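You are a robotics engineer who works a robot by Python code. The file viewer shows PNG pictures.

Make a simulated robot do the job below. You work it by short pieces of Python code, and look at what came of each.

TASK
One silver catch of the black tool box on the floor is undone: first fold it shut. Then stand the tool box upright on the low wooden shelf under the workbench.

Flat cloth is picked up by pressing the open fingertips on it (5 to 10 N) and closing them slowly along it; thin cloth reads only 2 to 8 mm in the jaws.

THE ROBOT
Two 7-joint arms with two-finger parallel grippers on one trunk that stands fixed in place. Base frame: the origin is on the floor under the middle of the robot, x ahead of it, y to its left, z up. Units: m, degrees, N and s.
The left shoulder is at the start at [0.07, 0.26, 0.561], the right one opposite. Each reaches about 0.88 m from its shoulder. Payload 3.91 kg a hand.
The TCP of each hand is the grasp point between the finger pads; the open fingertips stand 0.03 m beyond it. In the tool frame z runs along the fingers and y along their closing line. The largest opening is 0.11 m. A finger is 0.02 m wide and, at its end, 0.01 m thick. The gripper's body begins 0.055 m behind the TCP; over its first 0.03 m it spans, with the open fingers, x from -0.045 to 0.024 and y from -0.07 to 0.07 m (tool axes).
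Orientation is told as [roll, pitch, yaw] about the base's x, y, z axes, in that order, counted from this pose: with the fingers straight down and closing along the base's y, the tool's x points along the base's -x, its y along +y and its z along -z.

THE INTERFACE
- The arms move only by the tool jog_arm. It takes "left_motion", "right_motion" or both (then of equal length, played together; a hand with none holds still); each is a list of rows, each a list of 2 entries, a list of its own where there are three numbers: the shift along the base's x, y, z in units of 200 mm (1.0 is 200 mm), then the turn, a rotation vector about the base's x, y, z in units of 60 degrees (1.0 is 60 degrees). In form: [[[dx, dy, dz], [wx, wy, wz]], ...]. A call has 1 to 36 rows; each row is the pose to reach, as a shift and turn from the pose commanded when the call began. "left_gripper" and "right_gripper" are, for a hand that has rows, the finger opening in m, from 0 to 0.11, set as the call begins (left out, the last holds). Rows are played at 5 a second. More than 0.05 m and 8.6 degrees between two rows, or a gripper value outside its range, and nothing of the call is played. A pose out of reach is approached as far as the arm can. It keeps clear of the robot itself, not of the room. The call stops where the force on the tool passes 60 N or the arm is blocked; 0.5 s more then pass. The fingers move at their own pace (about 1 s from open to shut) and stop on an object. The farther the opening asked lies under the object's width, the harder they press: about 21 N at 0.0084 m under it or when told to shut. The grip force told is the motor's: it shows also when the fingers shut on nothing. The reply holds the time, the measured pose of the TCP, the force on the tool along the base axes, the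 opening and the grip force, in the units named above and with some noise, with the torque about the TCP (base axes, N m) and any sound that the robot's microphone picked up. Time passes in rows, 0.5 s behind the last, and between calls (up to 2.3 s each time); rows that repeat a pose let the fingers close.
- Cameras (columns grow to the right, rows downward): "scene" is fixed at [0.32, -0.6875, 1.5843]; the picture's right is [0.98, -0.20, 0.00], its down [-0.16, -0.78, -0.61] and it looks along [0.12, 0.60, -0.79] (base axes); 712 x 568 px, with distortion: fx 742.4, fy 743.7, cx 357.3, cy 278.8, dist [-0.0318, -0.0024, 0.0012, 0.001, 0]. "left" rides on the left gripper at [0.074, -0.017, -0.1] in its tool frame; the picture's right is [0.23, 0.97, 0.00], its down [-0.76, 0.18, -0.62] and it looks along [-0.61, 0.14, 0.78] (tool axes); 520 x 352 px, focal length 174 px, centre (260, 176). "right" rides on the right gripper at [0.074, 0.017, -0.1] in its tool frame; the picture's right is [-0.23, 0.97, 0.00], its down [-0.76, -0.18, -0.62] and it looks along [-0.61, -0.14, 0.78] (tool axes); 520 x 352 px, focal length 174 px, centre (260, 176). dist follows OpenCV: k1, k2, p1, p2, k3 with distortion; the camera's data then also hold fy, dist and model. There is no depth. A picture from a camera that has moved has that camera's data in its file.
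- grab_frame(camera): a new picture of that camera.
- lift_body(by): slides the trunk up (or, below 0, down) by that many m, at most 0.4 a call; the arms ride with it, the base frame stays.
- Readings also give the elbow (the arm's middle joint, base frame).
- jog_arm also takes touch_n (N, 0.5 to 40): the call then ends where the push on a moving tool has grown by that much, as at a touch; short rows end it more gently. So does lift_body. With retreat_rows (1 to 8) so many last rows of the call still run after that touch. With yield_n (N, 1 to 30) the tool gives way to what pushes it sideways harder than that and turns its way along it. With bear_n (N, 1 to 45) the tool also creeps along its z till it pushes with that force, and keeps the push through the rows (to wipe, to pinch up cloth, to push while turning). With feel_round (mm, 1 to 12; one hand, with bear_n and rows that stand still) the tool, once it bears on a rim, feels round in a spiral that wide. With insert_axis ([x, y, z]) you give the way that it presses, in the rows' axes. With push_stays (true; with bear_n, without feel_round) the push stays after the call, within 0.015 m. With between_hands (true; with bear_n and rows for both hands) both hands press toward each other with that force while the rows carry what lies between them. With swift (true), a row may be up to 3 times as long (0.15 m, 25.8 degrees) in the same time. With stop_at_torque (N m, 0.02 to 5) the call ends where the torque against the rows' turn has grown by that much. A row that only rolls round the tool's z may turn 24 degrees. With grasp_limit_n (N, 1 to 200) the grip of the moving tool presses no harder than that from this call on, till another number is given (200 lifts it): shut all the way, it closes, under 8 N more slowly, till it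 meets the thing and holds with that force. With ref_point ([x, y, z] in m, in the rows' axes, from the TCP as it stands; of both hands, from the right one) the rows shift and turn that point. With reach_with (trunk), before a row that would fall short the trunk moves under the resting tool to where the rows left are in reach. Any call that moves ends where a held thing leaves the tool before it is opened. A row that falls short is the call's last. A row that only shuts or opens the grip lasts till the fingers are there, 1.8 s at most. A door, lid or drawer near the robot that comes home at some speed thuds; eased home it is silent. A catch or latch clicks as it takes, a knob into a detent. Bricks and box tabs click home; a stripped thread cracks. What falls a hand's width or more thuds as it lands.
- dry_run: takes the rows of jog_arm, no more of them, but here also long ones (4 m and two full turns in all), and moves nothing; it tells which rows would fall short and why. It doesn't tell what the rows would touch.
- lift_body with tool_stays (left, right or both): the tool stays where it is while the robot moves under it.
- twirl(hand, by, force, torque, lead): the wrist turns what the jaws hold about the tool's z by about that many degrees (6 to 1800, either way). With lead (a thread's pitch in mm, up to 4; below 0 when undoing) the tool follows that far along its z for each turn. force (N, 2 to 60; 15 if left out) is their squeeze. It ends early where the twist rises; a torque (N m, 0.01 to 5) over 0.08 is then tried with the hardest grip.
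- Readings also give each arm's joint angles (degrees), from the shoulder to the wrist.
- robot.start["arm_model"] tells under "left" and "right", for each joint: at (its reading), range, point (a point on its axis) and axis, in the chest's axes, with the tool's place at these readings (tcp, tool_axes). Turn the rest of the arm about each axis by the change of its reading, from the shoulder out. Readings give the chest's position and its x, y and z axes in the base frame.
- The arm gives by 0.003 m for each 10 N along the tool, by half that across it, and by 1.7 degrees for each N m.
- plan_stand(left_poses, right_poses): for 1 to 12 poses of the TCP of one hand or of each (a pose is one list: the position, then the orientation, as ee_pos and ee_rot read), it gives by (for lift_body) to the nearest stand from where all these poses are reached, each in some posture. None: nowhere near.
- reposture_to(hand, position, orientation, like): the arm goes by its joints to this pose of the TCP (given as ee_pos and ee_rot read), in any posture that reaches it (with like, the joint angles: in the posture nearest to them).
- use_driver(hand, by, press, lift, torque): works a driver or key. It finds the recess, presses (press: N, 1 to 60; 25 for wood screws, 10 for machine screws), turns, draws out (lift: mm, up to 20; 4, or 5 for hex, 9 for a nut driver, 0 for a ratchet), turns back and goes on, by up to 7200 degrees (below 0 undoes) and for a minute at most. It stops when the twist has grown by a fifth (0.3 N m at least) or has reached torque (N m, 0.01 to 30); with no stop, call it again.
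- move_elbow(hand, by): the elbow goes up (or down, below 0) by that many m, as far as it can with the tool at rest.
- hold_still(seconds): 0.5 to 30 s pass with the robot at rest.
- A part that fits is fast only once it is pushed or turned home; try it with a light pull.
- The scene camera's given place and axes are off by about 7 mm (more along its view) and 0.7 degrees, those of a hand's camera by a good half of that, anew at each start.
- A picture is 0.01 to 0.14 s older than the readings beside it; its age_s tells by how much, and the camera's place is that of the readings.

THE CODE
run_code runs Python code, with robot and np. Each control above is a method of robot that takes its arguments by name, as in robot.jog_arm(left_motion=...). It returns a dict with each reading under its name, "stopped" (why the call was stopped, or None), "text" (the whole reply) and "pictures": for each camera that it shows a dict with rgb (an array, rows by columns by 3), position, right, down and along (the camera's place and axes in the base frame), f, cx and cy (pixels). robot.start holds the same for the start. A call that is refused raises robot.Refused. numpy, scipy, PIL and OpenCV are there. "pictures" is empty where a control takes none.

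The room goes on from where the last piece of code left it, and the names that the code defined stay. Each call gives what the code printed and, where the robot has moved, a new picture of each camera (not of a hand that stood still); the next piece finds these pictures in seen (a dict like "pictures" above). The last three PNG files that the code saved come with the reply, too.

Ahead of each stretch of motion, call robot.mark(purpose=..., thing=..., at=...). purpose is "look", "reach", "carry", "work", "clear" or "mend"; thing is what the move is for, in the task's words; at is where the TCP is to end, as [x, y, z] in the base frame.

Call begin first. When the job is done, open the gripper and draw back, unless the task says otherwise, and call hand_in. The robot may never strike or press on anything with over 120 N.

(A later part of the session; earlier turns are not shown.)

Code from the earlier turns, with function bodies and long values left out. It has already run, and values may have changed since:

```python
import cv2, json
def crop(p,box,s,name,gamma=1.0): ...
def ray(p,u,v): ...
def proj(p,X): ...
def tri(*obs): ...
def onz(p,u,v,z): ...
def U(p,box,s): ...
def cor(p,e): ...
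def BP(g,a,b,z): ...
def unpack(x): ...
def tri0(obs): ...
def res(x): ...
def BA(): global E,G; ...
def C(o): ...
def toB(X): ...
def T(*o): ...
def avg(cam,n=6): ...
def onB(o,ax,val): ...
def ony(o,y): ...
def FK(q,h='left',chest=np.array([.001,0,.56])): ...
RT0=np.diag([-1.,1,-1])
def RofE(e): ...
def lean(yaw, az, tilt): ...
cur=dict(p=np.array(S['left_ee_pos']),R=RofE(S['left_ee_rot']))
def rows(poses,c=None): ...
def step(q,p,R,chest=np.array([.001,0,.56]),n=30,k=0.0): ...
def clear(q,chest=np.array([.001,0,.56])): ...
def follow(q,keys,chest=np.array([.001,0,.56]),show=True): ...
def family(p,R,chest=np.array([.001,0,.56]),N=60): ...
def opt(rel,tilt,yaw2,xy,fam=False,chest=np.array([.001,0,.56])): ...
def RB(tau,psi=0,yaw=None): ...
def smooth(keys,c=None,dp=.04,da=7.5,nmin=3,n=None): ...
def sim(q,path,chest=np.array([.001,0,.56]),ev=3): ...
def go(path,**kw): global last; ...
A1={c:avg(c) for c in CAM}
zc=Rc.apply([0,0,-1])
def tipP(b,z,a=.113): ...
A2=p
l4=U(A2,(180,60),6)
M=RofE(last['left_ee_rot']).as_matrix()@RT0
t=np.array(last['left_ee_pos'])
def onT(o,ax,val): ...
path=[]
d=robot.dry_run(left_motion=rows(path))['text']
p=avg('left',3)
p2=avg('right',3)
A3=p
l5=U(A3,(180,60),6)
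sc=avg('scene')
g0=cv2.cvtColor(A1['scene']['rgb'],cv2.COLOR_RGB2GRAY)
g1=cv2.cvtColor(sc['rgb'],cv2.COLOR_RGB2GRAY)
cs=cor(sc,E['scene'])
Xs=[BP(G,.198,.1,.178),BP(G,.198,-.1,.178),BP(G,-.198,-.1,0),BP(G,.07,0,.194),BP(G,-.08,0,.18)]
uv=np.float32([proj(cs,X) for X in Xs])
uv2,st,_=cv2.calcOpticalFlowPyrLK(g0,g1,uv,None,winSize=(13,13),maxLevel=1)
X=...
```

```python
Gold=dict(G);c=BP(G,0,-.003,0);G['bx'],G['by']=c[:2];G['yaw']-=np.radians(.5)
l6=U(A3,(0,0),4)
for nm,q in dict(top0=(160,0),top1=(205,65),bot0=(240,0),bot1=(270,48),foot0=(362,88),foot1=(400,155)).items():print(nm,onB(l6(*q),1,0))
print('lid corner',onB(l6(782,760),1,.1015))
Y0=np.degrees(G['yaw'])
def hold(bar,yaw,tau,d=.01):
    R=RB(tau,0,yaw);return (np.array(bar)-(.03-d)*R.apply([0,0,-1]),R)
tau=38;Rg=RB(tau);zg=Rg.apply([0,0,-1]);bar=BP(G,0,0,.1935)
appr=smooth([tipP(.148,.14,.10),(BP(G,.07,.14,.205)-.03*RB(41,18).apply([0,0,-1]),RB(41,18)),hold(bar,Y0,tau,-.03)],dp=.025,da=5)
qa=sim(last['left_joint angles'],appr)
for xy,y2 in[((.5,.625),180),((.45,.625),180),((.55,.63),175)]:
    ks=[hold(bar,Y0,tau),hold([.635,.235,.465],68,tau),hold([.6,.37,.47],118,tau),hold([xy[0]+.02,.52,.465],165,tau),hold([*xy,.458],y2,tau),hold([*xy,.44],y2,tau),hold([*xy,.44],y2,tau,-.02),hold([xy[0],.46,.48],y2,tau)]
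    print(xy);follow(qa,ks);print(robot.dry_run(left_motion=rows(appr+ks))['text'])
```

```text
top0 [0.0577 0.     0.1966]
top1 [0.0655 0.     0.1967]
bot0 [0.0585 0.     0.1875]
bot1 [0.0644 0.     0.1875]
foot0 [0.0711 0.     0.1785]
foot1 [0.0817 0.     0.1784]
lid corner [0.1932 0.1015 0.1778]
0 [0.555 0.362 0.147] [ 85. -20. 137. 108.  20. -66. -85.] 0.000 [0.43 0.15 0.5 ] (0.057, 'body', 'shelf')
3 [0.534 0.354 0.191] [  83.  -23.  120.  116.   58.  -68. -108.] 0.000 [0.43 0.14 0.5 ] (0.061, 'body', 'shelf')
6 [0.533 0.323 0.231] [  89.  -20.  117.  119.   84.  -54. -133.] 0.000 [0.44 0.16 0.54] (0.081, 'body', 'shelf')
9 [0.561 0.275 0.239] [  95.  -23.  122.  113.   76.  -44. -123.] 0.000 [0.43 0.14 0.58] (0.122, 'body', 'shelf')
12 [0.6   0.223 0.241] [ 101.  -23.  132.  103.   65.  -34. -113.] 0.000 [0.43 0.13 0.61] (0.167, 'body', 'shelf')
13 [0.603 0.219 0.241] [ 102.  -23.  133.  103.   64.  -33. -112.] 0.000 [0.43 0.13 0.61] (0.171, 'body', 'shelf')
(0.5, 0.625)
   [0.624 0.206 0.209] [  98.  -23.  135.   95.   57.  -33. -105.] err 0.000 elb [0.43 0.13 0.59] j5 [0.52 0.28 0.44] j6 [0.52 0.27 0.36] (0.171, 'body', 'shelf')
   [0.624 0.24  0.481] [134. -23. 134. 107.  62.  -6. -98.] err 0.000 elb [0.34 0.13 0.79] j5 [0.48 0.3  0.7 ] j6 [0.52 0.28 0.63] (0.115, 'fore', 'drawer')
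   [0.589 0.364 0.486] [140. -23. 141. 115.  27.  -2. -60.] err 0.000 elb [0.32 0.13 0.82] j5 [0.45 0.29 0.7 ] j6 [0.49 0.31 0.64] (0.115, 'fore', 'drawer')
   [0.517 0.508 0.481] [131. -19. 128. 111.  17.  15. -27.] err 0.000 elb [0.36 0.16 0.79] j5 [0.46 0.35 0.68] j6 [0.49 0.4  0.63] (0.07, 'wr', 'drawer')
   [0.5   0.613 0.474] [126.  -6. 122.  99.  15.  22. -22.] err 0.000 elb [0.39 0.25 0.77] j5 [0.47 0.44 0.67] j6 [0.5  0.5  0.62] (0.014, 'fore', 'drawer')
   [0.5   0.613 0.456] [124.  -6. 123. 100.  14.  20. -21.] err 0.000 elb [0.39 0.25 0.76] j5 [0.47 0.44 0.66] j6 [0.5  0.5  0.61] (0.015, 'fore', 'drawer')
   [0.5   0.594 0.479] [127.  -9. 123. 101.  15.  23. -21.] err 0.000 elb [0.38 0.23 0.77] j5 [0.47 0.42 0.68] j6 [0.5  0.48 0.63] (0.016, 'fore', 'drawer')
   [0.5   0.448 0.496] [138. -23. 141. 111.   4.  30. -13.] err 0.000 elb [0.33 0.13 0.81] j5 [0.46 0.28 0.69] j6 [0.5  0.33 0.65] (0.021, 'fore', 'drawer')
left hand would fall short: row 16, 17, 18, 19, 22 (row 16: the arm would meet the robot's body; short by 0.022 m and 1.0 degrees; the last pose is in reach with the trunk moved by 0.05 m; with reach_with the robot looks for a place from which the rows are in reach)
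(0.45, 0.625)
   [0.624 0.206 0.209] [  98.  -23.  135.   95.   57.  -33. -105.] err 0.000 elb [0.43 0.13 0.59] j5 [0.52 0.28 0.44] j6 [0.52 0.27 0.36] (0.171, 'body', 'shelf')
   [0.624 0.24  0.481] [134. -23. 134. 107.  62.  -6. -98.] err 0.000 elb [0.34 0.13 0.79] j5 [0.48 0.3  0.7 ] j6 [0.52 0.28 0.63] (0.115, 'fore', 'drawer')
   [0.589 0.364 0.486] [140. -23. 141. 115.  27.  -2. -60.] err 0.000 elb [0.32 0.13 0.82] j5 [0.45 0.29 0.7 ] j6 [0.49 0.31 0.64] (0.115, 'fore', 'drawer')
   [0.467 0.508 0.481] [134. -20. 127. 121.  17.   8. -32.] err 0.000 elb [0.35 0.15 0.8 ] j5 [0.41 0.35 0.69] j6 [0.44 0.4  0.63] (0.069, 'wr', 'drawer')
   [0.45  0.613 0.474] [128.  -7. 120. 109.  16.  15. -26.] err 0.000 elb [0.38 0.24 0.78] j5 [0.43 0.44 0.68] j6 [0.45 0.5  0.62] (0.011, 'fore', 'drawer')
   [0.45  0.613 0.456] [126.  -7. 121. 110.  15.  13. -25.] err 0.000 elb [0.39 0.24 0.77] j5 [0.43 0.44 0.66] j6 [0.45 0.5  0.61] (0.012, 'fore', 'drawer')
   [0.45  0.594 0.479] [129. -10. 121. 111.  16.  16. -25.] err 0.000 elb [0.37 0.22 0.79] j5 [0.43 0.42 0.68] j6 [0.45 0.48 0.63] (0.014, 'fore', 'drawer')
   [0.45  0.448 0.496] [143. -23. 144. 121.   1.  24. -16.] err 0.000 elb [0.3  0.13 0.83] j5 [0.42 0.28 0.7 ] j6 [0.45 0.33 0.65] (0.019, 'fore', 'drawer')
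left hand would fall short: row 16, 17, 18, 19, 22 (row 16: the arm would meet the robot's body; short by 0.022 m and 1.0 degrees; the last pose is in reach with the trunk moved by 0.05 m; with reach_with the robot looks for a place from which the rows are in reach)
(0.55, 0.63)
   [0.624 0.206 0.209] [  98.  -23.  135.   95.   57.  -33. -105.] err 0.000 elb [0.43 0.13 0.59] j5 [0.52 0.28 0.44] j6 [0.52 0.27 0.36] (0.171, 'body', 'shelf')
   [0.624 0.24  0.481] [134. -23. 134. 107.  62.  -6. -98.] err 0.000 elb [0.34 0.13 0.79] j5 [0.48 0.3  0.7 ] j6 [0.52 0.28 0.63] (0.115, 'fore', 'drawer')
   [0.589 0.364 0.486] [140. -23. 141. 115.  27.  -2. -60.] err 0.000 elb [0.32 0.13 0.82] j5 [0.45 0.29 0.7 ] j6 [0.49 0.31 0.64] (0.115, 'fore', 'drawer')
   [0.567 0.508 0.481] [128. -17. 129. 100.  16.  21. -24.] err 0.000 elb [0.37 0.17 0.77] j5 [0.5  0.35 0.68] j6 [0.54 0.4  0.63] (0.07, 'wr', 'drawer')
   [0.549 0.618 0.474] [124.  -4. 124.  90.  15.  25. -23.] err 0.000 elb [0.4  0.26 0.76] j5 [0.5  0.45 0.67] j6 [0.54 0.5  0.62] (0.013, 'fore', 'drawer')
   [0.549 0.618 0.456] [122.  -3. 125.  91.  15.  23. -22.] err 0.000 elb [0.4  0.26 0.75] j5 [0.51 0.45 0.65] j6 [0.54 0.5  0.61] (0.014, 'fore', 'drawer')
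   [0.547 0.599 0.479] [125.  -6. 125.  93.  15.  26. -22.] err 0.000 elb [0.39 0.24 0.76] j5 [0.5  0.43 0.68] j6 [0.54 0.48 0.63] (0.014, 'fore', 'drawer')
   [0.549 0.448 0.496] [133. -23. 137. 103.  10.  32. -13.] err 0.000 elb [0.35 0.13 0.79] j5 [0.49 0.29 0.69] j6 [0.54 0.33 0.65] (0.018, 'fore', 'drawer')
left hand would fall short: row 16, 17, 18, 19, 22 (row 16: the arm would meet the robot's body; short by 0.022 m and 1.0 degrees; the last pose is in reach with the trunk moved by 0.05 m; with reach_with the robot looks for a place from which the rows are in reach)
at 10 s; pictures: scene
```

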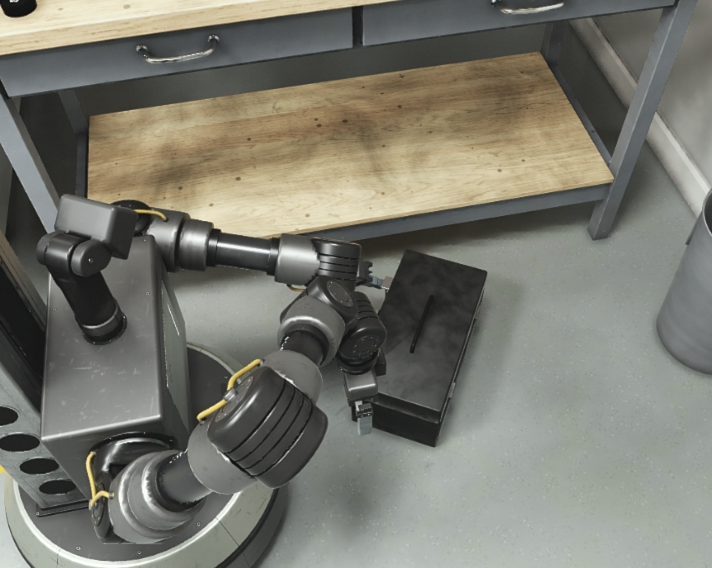

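```python
def dr(ks,pre=None):
    pre=appr[1::2] if pre is None else pre
    t=robot.dry_run(left_motion=rows(pre+ks))['text'];return t[:150]
print(len(appr[1::2]))
g=hold(bar,Y0,tau)
for x,y,yw in[(.635,.235,58),(.70,.235,58),(.70,.235,68),(.74,.235,68),(.74,.24,80),(.58,.235,58),(.67,.24,60)]:
    print(x,y,yw,dr([g,hold([x,y,.465],yw,tau)]));follow(follow(qa,[g],show=False),[hold([x,y,.465],yw,tau)])
```

```text
7
0.635 0.235 58 every row is in reach
   [0.625 0.242 0.481] [ 127.  -22.  124.  102.   76.   -7. -105.] err 0.000 elb [0.37 0.14 0.76] j5 [0.49 0.33 0.7 ] j6 [0.53 0.3  0.63] (0.088, 'fore', 'drawer')
0.7 0.235 58 every row is in reach
   [0.69  0.242 0.481] [121. -19. 121.  83.  76.  -7. -92.] err 0.000 elb [0.39 0.16 0.73] j5 [0.56 0.33 0.7 ] j6 [0.59 0.3  0.63] (0.09, 'fore', 'drawer')
0.7 0.235 68 every row is in reach
   [0.689 0.24  0.481] [125. -22. 127.  89.  65.  -5. -85.] err 0.000 elb [0.38 0.14 0.75] j5 [0.54 0.3  0.7 ] j6 [0.58 0.28 0.63] (0.116, 'fore', 'drawer')
0.74 0.235 68 every row is in reach
   [0.729 0.24  0.481] [120. -20. 123.  76.  66.  -4. -76.] err 0.000 elb [0.4  0.16 0.73] j5 [0.58 0.3  0.7 ] j6 [0.62 0.28 0.63] (0.117, 'fore', 'drawer')
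0.74 0.24 80 every row is in reach
   [0.728 0.242 0.481] [124. -22. 132.  81.  52.  -0. -69.] err 0.000 elb [0.38 0.14 0.75] j5 [0.57 0.27 0.69] j6 [0.61 0.26 0.63] (0.144, 'fore', 'drawer')
0.58 0.235 58 every row is in reach
   [0.57  0.242 0.481] [ 133.  -23.  127.  116.   76.   -6. -117.] err 0.000 elb [0.35 0.14 0.79] j5 [0.44 0.33 0.7 ] j6 [0.47 0.3  0.63] (0.087, 'fore', 'drawer')
0.67 0.24 60 every row is in reach
   [0.659 0.246 0.481] [124. -21. 122.  93.  75.  -7. -97.] err 0.000 elb [0.38 0.15 0.75] j5 [0.52 0.33 0.7 ] j6 [0.56 0.3  0.63] (0.09, 'fore', 'drawer')
at 10 s; pictures: scene
```

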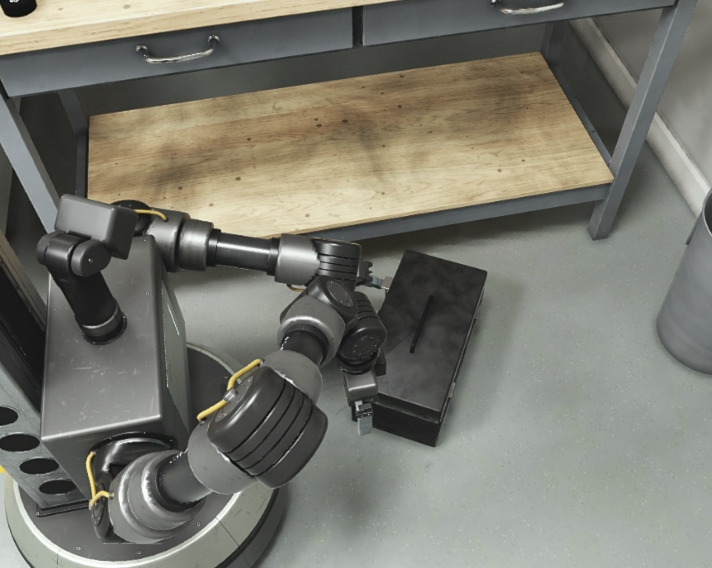

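```python
tau=40;Rg=RB(tau);zg=Rg.apply([0,0,-1]);bar=BP(G,0,0,.193)
appr=smooth([tipP(.148,.14,.10),(BP(G,.07,.14,.205)-.03*RB(42,18).apply([0,0,-1]),RB(42,18)),hold(bar+[0,0,.008],Y0,tau,-.025)],dp=.025,da=5)
qa=sim(last['left_joint angles'],appr)
for xy,y2 in[((.6,.625),180),((.65,.625),180)]:
    ks=[hold(bar,Y0,tau),hold([.68,.225,.465],60,tau),hold([.68,.39,.47],105,tau),hold([xy[0]+.02,.54,.465],158,tau),hold([*xy,.458],y2,tau),hold([*xy,.44],y2,tau),hold([*xy,.44],y2,tau,-.02),hold([xy[0],.43,.49],140,tau)]
    print(xy);follow(qa,ks);print(dr(ks))
for p_,R_ in appr:print(toB(p_+.03*R_.apply([0,0,-1])))
```

```text
0 [0.555 0.362 0.147] [ 85. -20. 137. 108.  21. -66. -85.] 0.000 [0.43 0.15 0.5 ] (0.057, 'body', 'shelf')
3 [0.534 0.354 0.191] [  83.  -23.  120.  116.   59.  -68. -109.] 0.000 [0.43 0.14 0.5 ] (0.061, 'body', 'shelf')
6 [0.533 0.323 0.231] [  90.  -18.  120.  119.   84.  -54. -136.] 0.000 [0.44 0.17 0.55] (0.081, 'body', 'shelf')
9 [0.561 0.274 0.241] [  93.  -23.  119.  113.   80.  -46. -125.] 0.000 [0.43 0.14 0.57] (0.122, 'body', 'shelf')
12 [0.601 0.222 0.243] [ 100.  -23.  131.  104.   67.  -36. -114.] 0.000 [0.43 0.13 0.61] (0.168, 'body', 'shelf')
13 [0.604 0.218 0.243] [ 101.  -23.  132.  103.   66.  -36. -113.] 0.000 [0.43 0.13 0.61] (0.171, 'body', 'shelf')
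(0.6, 0.625)
   [0.623 0.206 0.208] [  97.  -23.  134.   96.   59.  -36. -106.] err 0.000 elb [0.43 0.13 0.58] j5 [0.52 0.29 0.43] j6 [0.52 0.27 0.35] (0.172, 'body', 'shelf')
   [0.669 0.231 0.48 ] [124. -22. 124.  92.  74.  -9. -95.] err 0.000 elb [0.38 0.14 0.75] j5 [0.53 0.31 0.69] j6 [0.56 0.29 0.63] (0.103, 'fore', 'drawer')
   [0.668 0.387 0.485] [122. -22. 116.  97.  53.  -7. -61.] err 0.000 elb [0.39 0.15 0.74] j5 [0.51 0.34 0.7 ] j6 [0.55 0.36 0.63] (0.077, 'fore', 'drawer')
   [0.615 0.528 0.48 ] [116. -17. 111.  90.  35.  17. -18.] err 0.000 elb [0.41 0.18 0.71] j5 [0.53 0.37 0.68] j6 [0.57 0.41 0.63] (0.053, 'fore', 'drawer')
   [0.6   0.612 0.473] [113.  -5. 112.  74.  31.  34.  -3.] err 0.000 elb [0.42 0.26 0.7 ] j5 [0.56 0.45 0.67] j6 [0.6  0.49 0.62] (0.02, 'fore', 'drawer')
   [0.6   0.612 0.455] [111.  -5. 113.  75.  30.  33.  -2.] err 0.000 elb [0.43 0.26 0.69] j5 [0.56 0.45 0.65] j6 [0.6  0.49 0.6 ] (0.021, 'fore', 'drawer')
   [0.6   0.593 0.478] [114.  -8. 112.  77.  31.  35.  -2.] err 0.000 elb [0.42 0.24 0.7 ] j5 [0.56 0.43 0.67] j6 [0.6  0.47 0.62] (0.021, 'fore', 'drawer')
   [0.592 0.42  0.505] [137. -23. 138. 108.  18.   9. -41.] err 0.000 elb [0.33 0.13 0.8 ] j5 [0.47 0.29 0.7 ] j6 [0.51 0.33 0.65] (0.025, 'fore', 'drawer')
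left hand would fall short: row 15 (row 15: the arm would meet the robot's body; short by 0.077 m and 18.0 degrees; another posture of the arm reaches
(0.65, 0.625)
   [0.623 0.206 0.208] [  97.  -23.  134.   96.   59.  -36. -106.] err 0.000 elb [0.43 0.13 0.58] j5 [0.52 0.29 0.43] j6 [0.52 0.27 0.35] (0.172, 'body', 'shelf')
   [0.669 0.231 0.48 ] [124. -22. 124.  92.  74.  -9. -95.] err 0.000 elb [0.38 0.14 0.75] j5 [0.53 0.31 0.69] j6 [0.56 0.29 0.63] (0.103, 'fore', 'drawer')
   [0.668 0.387 0.485] [122. -22. 116.  97.  53.  -7. -61.] err 0.000 elb [0.39 0.15 0.74] j5 [0.51 0.34 0.7 ] j6 [0.55 0.36 0.63] (0.077, 'fore', 'drawer')
   [0.665 0.528 0.48 ] [114. -13. 113.  76.  34.  25. -13.] err 0.000 elb [0.42 0.2  0.7 ] j5 [0.57 0.38 0.68] j6 [0.62 0.41 0.63] (0.05, 'fore', 'drawer')
   [0.65  0.612 0.473] [111.   1. 117.  58.  29.  45.   1.] err 0.000 elb [0.43 0.29 0.68] j5 [0.6  0.46 0.66] j6 [0.65 0.49 0.62] (0.023, 'fore', 'drawer')
   [0.65  0.612 0.455] [110.   1. 117.  59.  29.  43.   2.] err 0.000 elb [0.43 0.29 0.67] j5 [0.6  0.45 0.65] j6 [0.65 0.49 0.6 ] (0.025, 'fore', 'drawer')
   [0.65  0.593 0.478] [112.  -2. 117.  60.  29.  45.   2.] err 0.000 elb [0.43 0.27 0.69] j5 [0.6  0.44 0.67] j6 [0.65 0.47 0.62] (0.022, 'fore', 'drawer')
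   [0.642 0.42  0.505] [130. -23. 131.  96.  24.  15. -35.] err 0.000 elb [0.36 0.13 0.77] j5 [0.51 0.29 0.7 ] j6 [0.56 0.33 0.65] (0.024, 'fore', 'drawer')
left hand would fall short: row 15 (row 15: the arm would meet the robot's body; short by 0.047 m and 11.0 degrees; another posture of the arm reaches
[0.1097 0.134  0.1275]
[0.1034 0.1434 0.1342]
[0.0982 0.1483 0.1483]
[0.0903 0.1479 0.1713]
[0.0799 0.1446 0.1935]
[0.0693 0.1396 0.2053]
[0.0593 0.1315 0.2094]
[0.0492 0.1189 0.2129]
[0.0388 0.1023 0.2158]
[0.0281 0.0818 0.2179]
[0.0172 0.0578 0.2194]
[0.0077 0.0354 0.22  ]
[0.002  0.021  0.2201]
[0.     0.0161 0.2202]
at 10 s; pictures: scene
```

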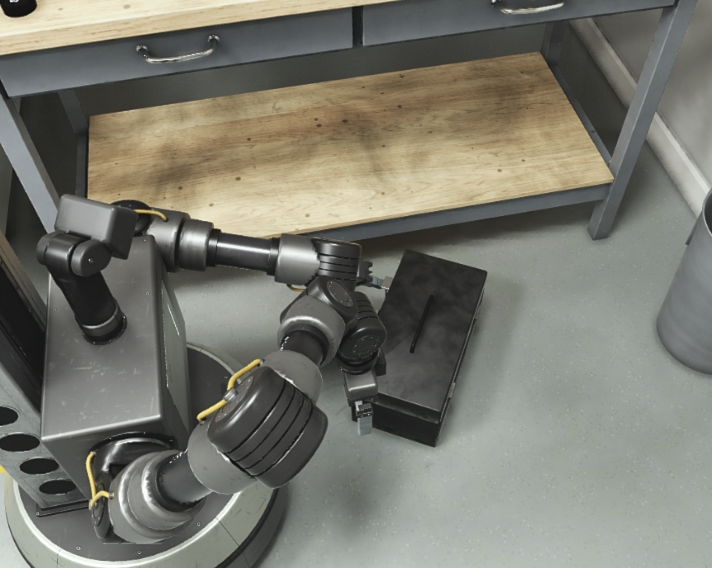

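```python
appr=smooth([tipP(.148,.138,.10),(BP(G,.07,.138,.205)-.03*RB(41,19).apply([0,0,-1]),RB(41,19)),hold(bar+[0,0,.008],Y0,tau,-.03)],dp=.03,da=5)
print(dr([],appr))
robot.mark(purpose='reach',thing='handle of the black tool box',at=hold(bar,Y0,tau)[0].tolist())
go(appr)
A4=avg('left',4);crop(A4,(120,0,380,220),5,'a.png',.6)
p2=avg('right',3);crop(p2,(290,45,490,185),6,'b.png',0.7)
```

```text
every row is in reach
clock: 13.1
left_ee_pos: [0.5978, 0.2214, 0.2476]
left_ee_rot: [-40.1, 0.0, 58.4]
left_wrist_force: [1.1, 0.0, 1.1]
left_moment: [0.01, 0.03, -0.01]
left_finger_gap: 0.0
left_finger_force: 15.1
left_joint angles: [102.1, -22.1, 133.2, 104.4, 66.0, -35.2, -115.1]
left_elbow: [0.4226, 0.1359, 0.6157]
right_ee_pos: [0.419, -0.1241, 0.5233]
right_ee_rot: [-0.1, 0.0, 0.0]
right_wrist_force: [0.1, 0.8, -0.6]
right_moment: [0.0, 0.02, 0.01]
right_finger_gap: 0.1101
right_finger_force: 0.0
right_joint angles: [147.4, 14.7, -123.8, 118.3, -49.0, 41.3, -168.0]
right_elbow: [0.2842, -0.3304, 0.8667]
left joints allow a turn about the tool's z of: [50.0, -290.0]
trunk travel left (down, up): [-0.071, 0.869]
chest position: [0.0011, -0.0007, 0.5603]
chest axes: [[1.0, 0.0, -0.0002], [0.0, 1.0, 0.0], [0.0002, 0.0, 1.0]]
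cmd [0.6015 0.22   0.247 ] [-40.    0.   58.2]
at 13 s; pictures: scene, left, a.png, b.png
```

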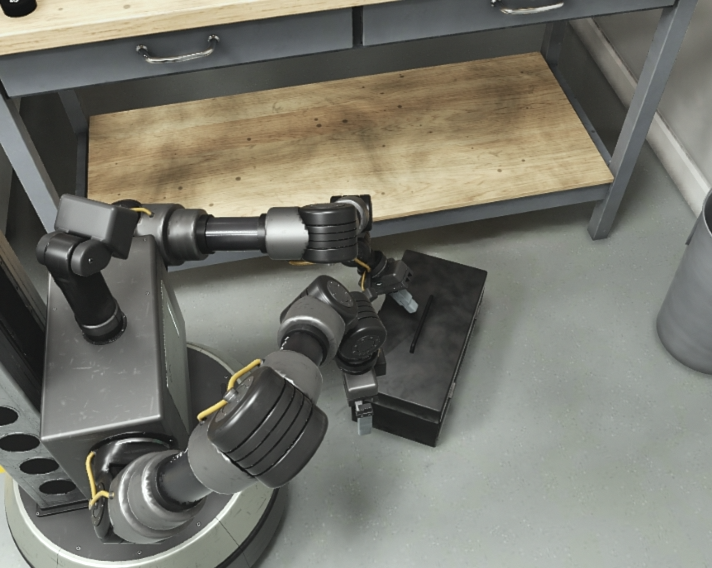

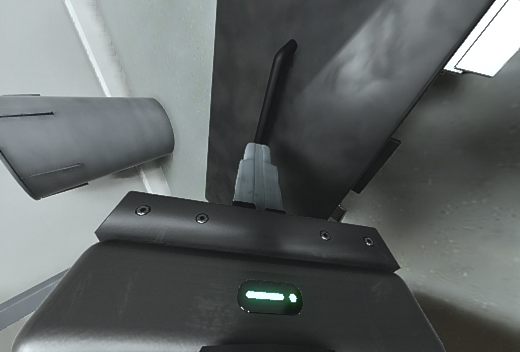

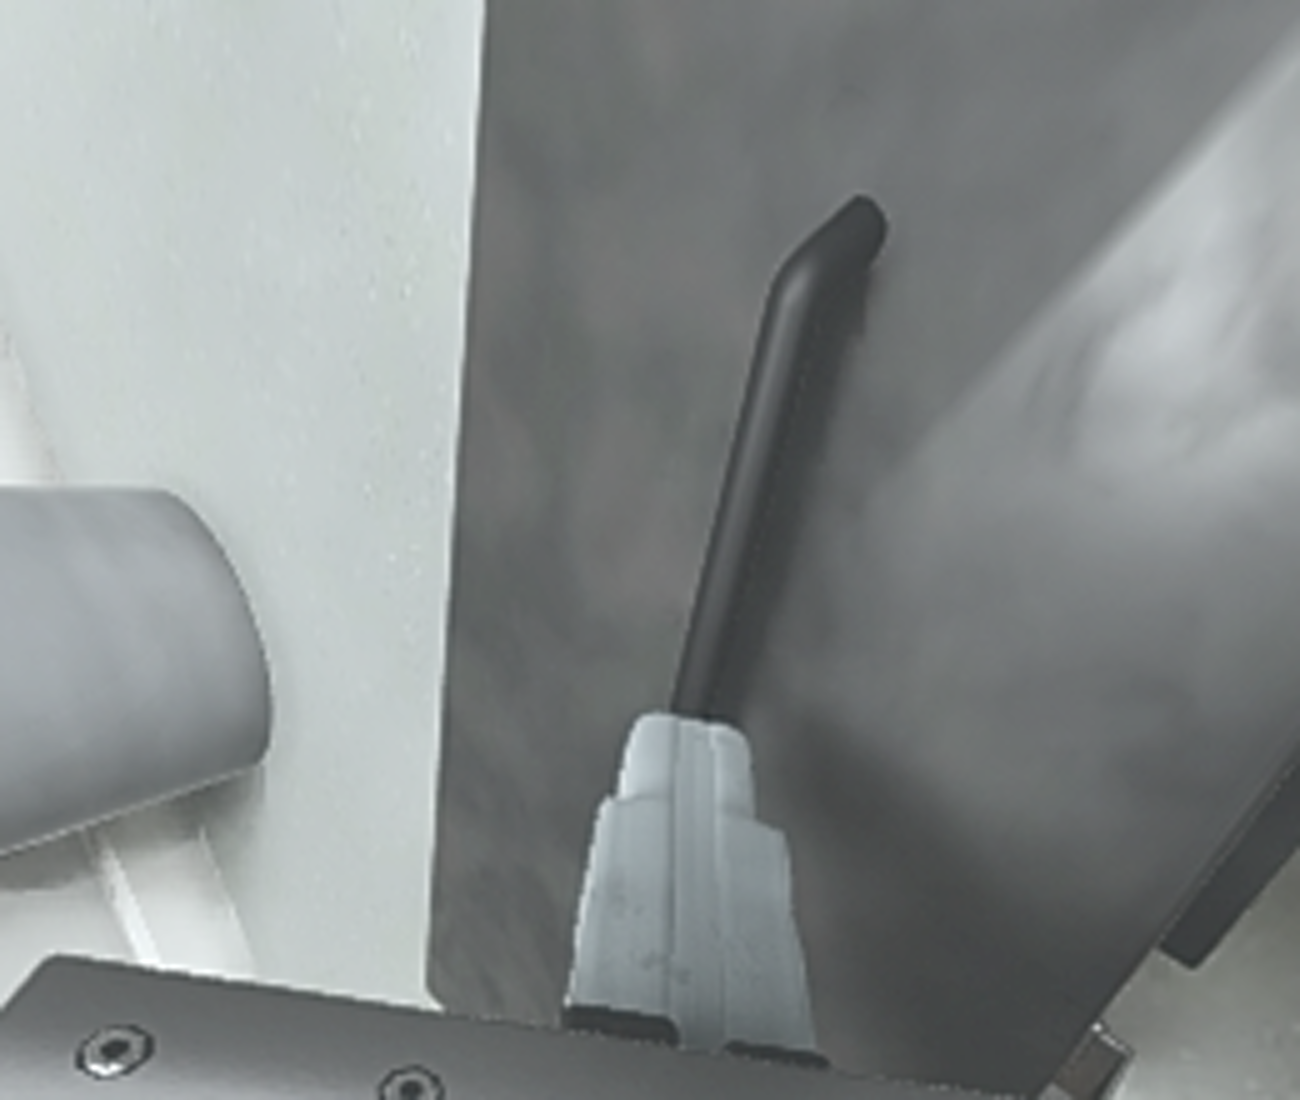

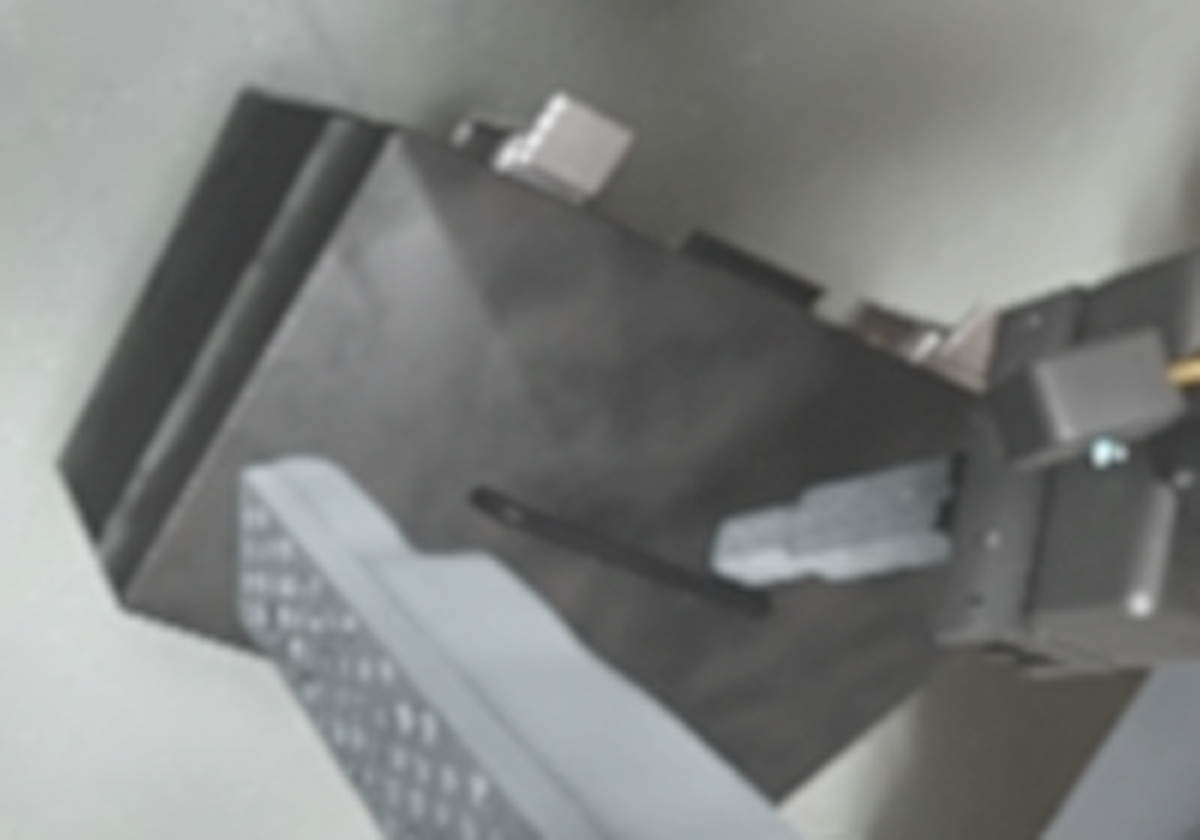

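```python
l7=U(A4,(120,0),5)
for nm,q in dict(top0=(762,320),bot0=(830,335),top1=(672,705),bot1=(714,712),foot=(866,222),footend=(863,196)).items():print(nm,onB(l7(*q),1,0),onB(l7(*q),2,.178))
for q in[(485,10),(448,600),(425,995),(1290,762),(1045,1092)]:print(onB(l7(*q),2,.178))
print(toB(np.array(last['left_ee_pos'])+.03*zg),toB(cur['p']+.03*zg))
crop(A4,(230,30,320,160),8,'a.png',.4)
```

```text
top0 [-0.0645  0.      0.203 ] [-0.062  -0.0176  0.178 ]
bot0 [-0.0638  0.      0.1815] [-0.0634 -0.0022  0.178 ]
top1 [0.0053 0.     0.203 ] [ 0.0207 -0.0176  0.178 ]
bot1 [ 0.0113 -0.      0.1863] [ 0.0162 -0.0052  0.178 ]
foot [-0.0804  0.      0.1801] [-0.0805 -0.0013  0.178 ]
footend [-0.0835  0.      0.1832] [-0.0837 -0.0032  0.178 ]
[-0.0962 -0.1025  0.178 ]
[ 0.0304 -0.1041  0.178 ]
[ 0.2007 -0.1052  0.178 ]
[-0.0303  0.1015  0.178 ]
[0.0542 0.102  0.178 ]
[-0.0008  0.0231  0.2246] [0.     0.0193 0.224 ]
at 13 s; pictures: a.png
```

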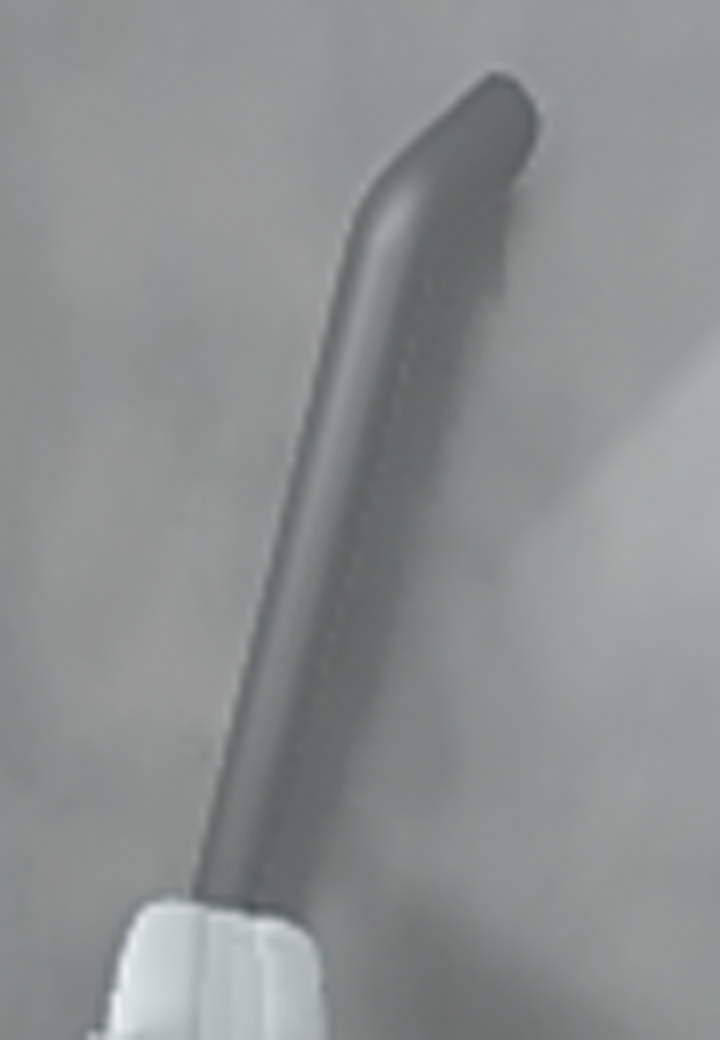

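```python
off=cur['p']-np.array(last['left_ee_pos']);off*=.85;print(off)
bar=BP(G,0,-.001,.193);ng=-Rg.apply([0,1,0])
def gp(n,d):return (hold(bar,Y0,tau,d)[0]+n*ng+off,Rg)
path=[gp(.0035,-.024),gp(.0025,-.016),gp(.002,-.008),gp(.002,-.002),gp(.002,.003),gp(.002,.006),gp(.002,.008),gp(.002,.010),gp(.002,.012)]
print(dr([],path))
robot.mark(purpose='reach',thing='handle of the black tool box',at=gp(0,.01)[0].tolist())
go(path,left_gripper=.019,touch_n=4)
def rel():
    v=np.array(last['left_ee_pos'])+.03*zg-bar;print('n',v@ng,'d',v@zg)
rel()
p=avg('left',3);crop(p,(200,90,320,210),8,'a.png',.5)
```

```text
[ 0.00312085 -0.0011861  -0.00054173]
every row is in reach
RESYNC
clock: 15.7
left_ee_pos: [0.6239, 0.2071, 0.2148]
left_ee_rot: [-40.1, -0.1, 58.4]
left_wrist_force: [0.3, 0.2, 1.8]
left_moment: [0.01, 0.0, -0.04]
left_finger_gap: 0.0185
left_finger_force: 0.0
left_joint angles: [98.4, -22.6, 135.1, 96.2, 58.3, -35.3, -106.7]
left_elbow: [0.4285, 0.1367, 0.5926]
right_ee_pos: [0.419, -0.1242, 0.5232]
right_ee_rot: [-0.1, 0.0, 0.0]
right_wrist_force: [-0.7, -0.4, 0.1]
right_moment: [-0.03, 0.01, -0.02]
right_finger_gap: 0.1101
right_finger_force: 0.0
right_joint angles: [147.5, 14.8, -123.8, 118.2, -49.1, 41.4, -168.1]
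right_elbow: [0.2855, -0.3322, 0.8648]
left joints allow a turn about the tool's z of: [60.0, -280.0]
trunk travel left (down, up): [-0.07, 0.87]
chest position: [-0.0003, 0.0018, 0.5604]
chest axes: [[1.0, -0.0001, -0.0001], [0.0001, 1.0, 0.0], [0.0001, 0.0, 1.0]]
stopped in row 7 (left hand): the force on the tool changed by as much as was asked; the commanded pose now lies on the row's line, as far along as the tool got
cmd [0.6297 0.2032 0.2075] [-40.    0.   58.2]
n 0.00351338149512685 d 0.0044901982093023835
at 16 s; pictures: scene, left, a.png
```

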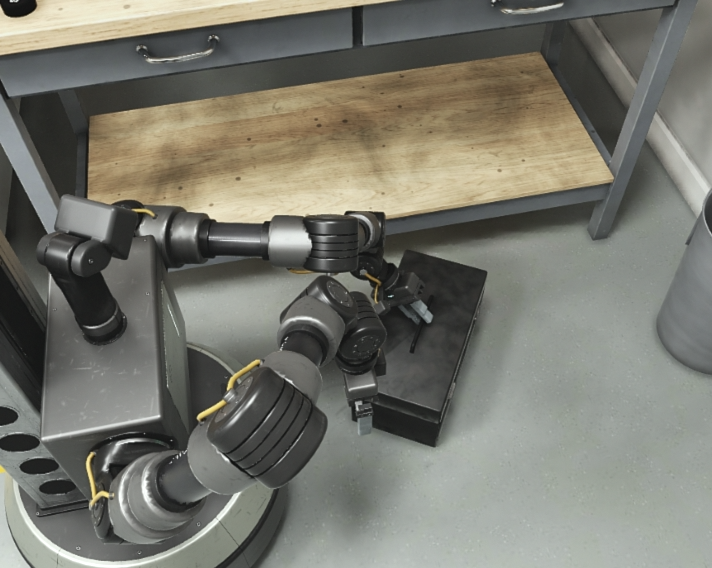

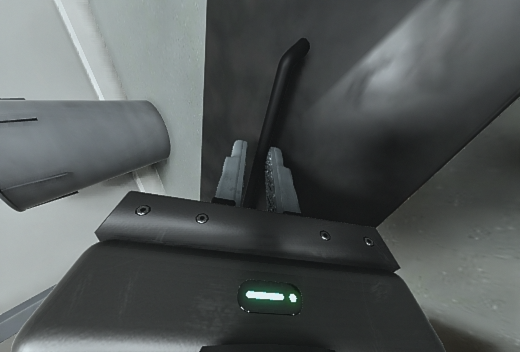

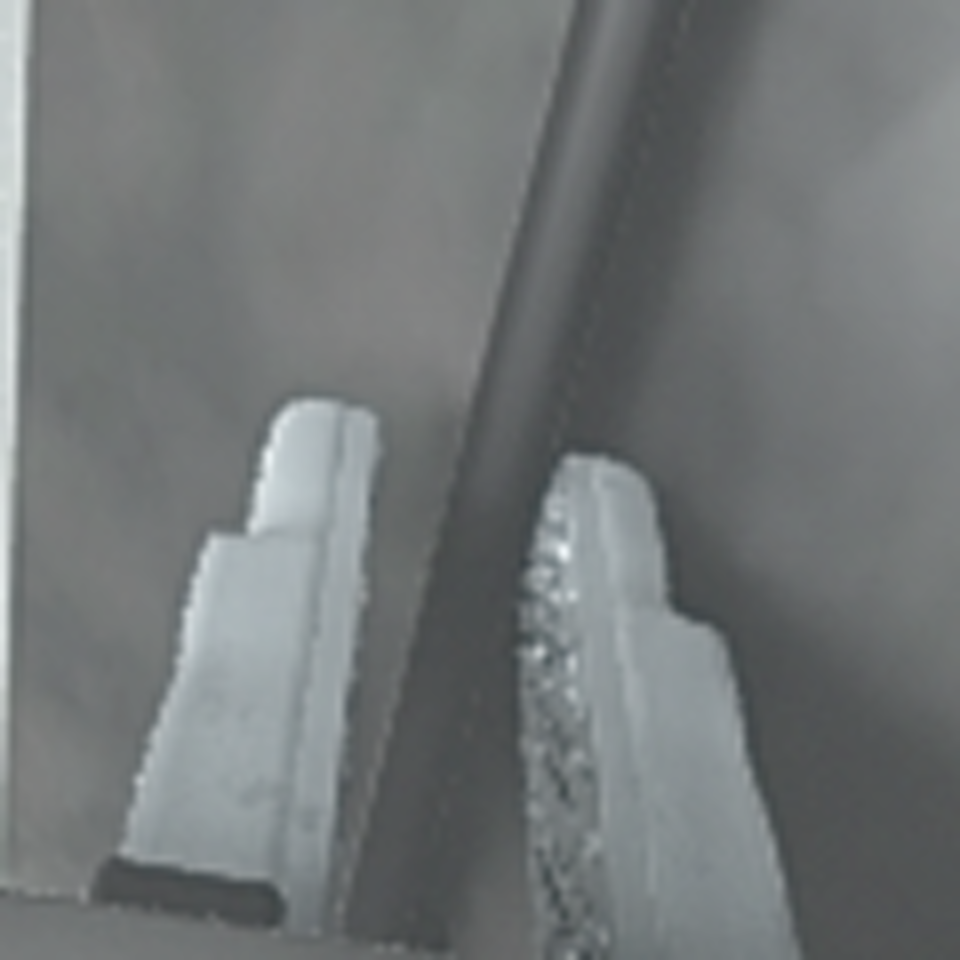

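```python
def barT(p,prn=True):
    # upper silhouette of the bar, as tool y at tool z 0.024
    global M,t
    M=RofE(last['left_ee_rot']).as_matrix()@RT0;t=np.array(last['left_ee_pos'])
barT(p);l8=U(p,(200,90),8)
for q in[(575,0),(692,0),(478,400),(565,410)]:print(onT(l8(*q),2,.025))
cur['p'],cur['R']=gp(.002,.0045-off@zg)
b0=cur['p'].copy()
path=[(b0-.001*ng+.001*zg,Rg),(b0-.0027*ng+.003*zg,Rg)]+[(b0-.0027*ng+.0035*zg,Rg)]*2
robot.mark(purpose='reach',thing='handle of the black tool box',at=path[-1][0].tolist())
go(path,left_gripper=0.0);rel()
A5=avg('left',3);crop(A5,(200,20,340,210),6,'a.png',.5)
```

```text
[ 0.0542 -0.0012  0.025 ]
[0.0565 0.0085 0.025 ]
[ 0.016 -0.001  0.025]
[0.0169 0.008  0.025 ]
clock: 16.6
left_ee_pos: [0.6231, 0.2081, 0.2124]
left_ee_rot: [-40.1, -0.1, 58.3]
left_wrist_force: [-4.2, 2.1, 5.1]
left_moment: [0.02, 0.0, -0.02]
left_finger_gap: 0.0094
left_finger_force: 20.8
left_joint angles: [98.0, -22.5, 135.0, 96.1, 58.3, -35.5, -106.9]
left_elbow: [0.4267, 0.1339, 0.5874]
right_ee_pos: [0.4194, -0.1237, 0.5233]
right_ee_rot: [-0.1, 0.0, 0.0]
right_wrist_force: [0.3, 1.0, 0.1]
right_moment: [0.02, -0.04, 0.02]
right_finger_gap: 0.1101
right_finger_force: 0.1
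right_joint angles: [147.5, 14.8, -123.8, 118.2, -49.1, 41.4, -168.1]
right_elbow: [0.2855, -0.3322, 0.8648]
left joints allow a turn about the tool's z of: [60.0, -280.0]
trunk travel left (down, up): [-0.07, 0.87]
chest position: [-0.0007, 0.0017, 0.5605]
chest axes: [[1.0, 0.0001, 0.0006], [-0.0001, 1.0, 0.0002], [-0.0006, -0.0002, 1.0]]
cmd [0.6244 0.2065 0.2108] [-40.    0.   58.2]
n 0.0010459440096972777 d 0.005552749819722884
at 17 s; pictures: scene, left, a.png
```

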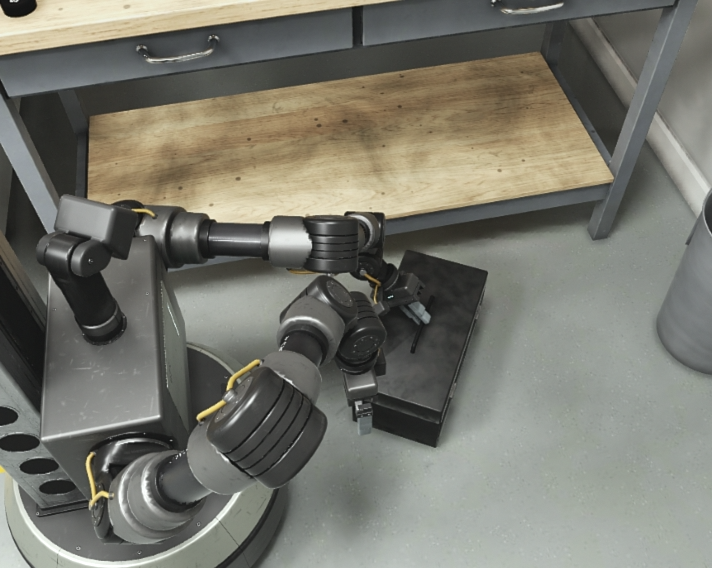

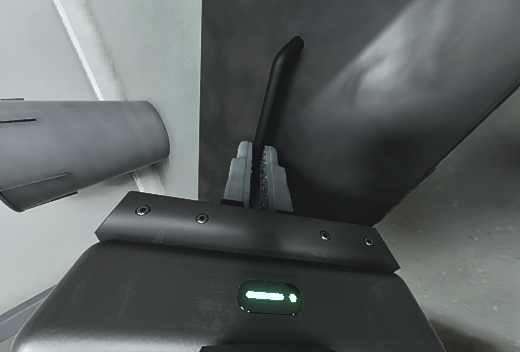

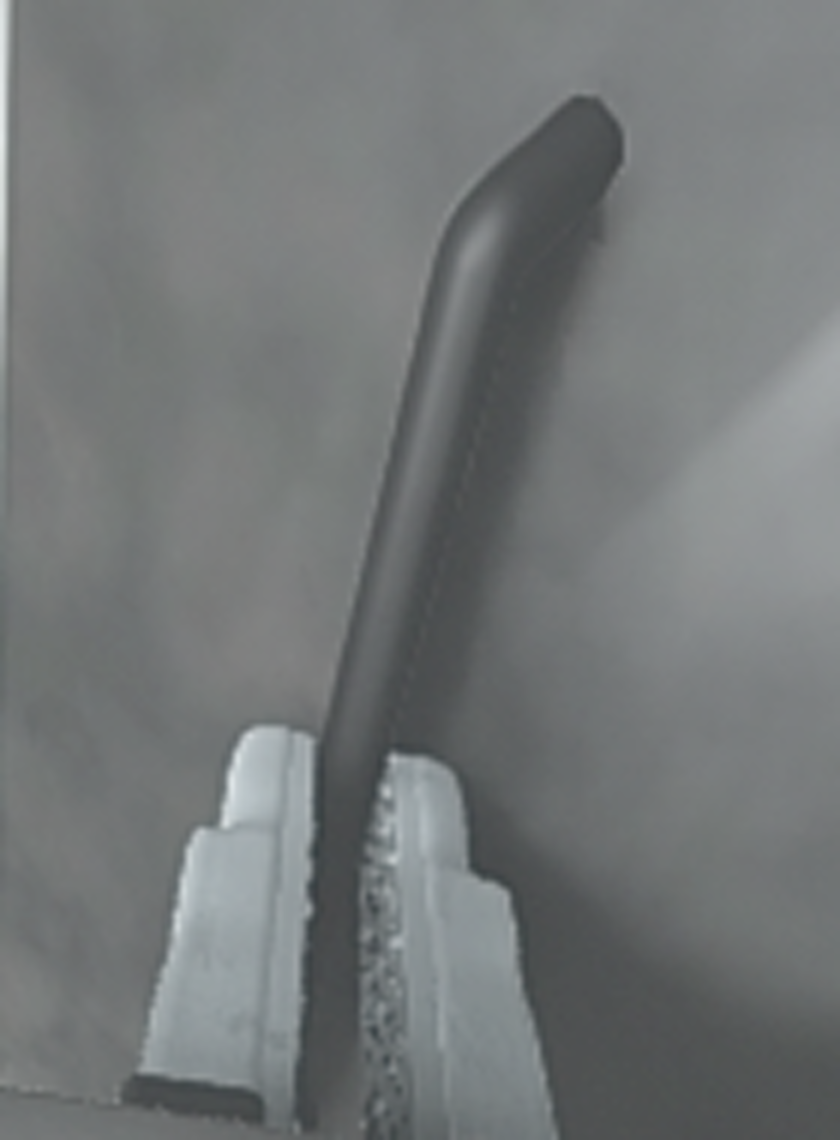

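```python
grip_pos=np.array(last['left_ee_pos']);b0=cur['p'].copy()
path=[(b0+[0,0,z],Rg) for z in(.003,.008,.014,.02,.024)]
robot.mark(purpose='carry',thing='black tool box',at=[.63,.612,.457])
go(path)
A6=avg('left',3);crop(A6,(200,20,340,210),6,'a.png',.5)
p2=avg('right',3);crop(p2,(290,45,490,185),6,'b.png',0.7)
```

```text
clock: 18.3
left_ee_pos: [0.6236, 0.2058, 0.2336]
left_ee_rot: [-39.7, 0.0, 58.3]
left_wrist_force: [-0.1, -0.3, -16.9]
left_moment: [0.2, 0.22, -0.05]
left_finger_gap: 0.0097
left_finger_force: 20.4
left_joint angles: [100.5, -23.4, 133.8, 98.1, 60.5, -34.0, -107.1]
left_elbow: [0.424, 0.1319, 0.6064]
right_ee_pos: [0.4192, -0.1234, 0.5203]
right_ee_rot: [-0.1, 0.1, 0.0]
right_wrist_force: [-0.5, 0.5, -0.2]
right_moment: [0.0, -0.01, -0.02]
right_finger_gap: 0.1101
right_finger_force: 0.1
right_joint angles: [147.5, 14.7, -123.8, 118.2, -49.1, 41.5, -168.1]
right_elbow: [0.285, -0.3296, 0.865]
left joints allow a turn about the tool's z of: [60.0, -280.0]
trunk travel left (down, up): [-0.07, 0.87]
chest position: [0.0017, 0.0002, 0.5605]
chest axes: [[1.0, 0.0, -0.002], [0.0, 1.0, -0.0005], [0.002, 0.0005, 1.0]]
cmd [0.6244 0.2065 0.2348] [-40.    0.   58.2]
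at 18 s; pictures: scene, left, a.png, b.png
```

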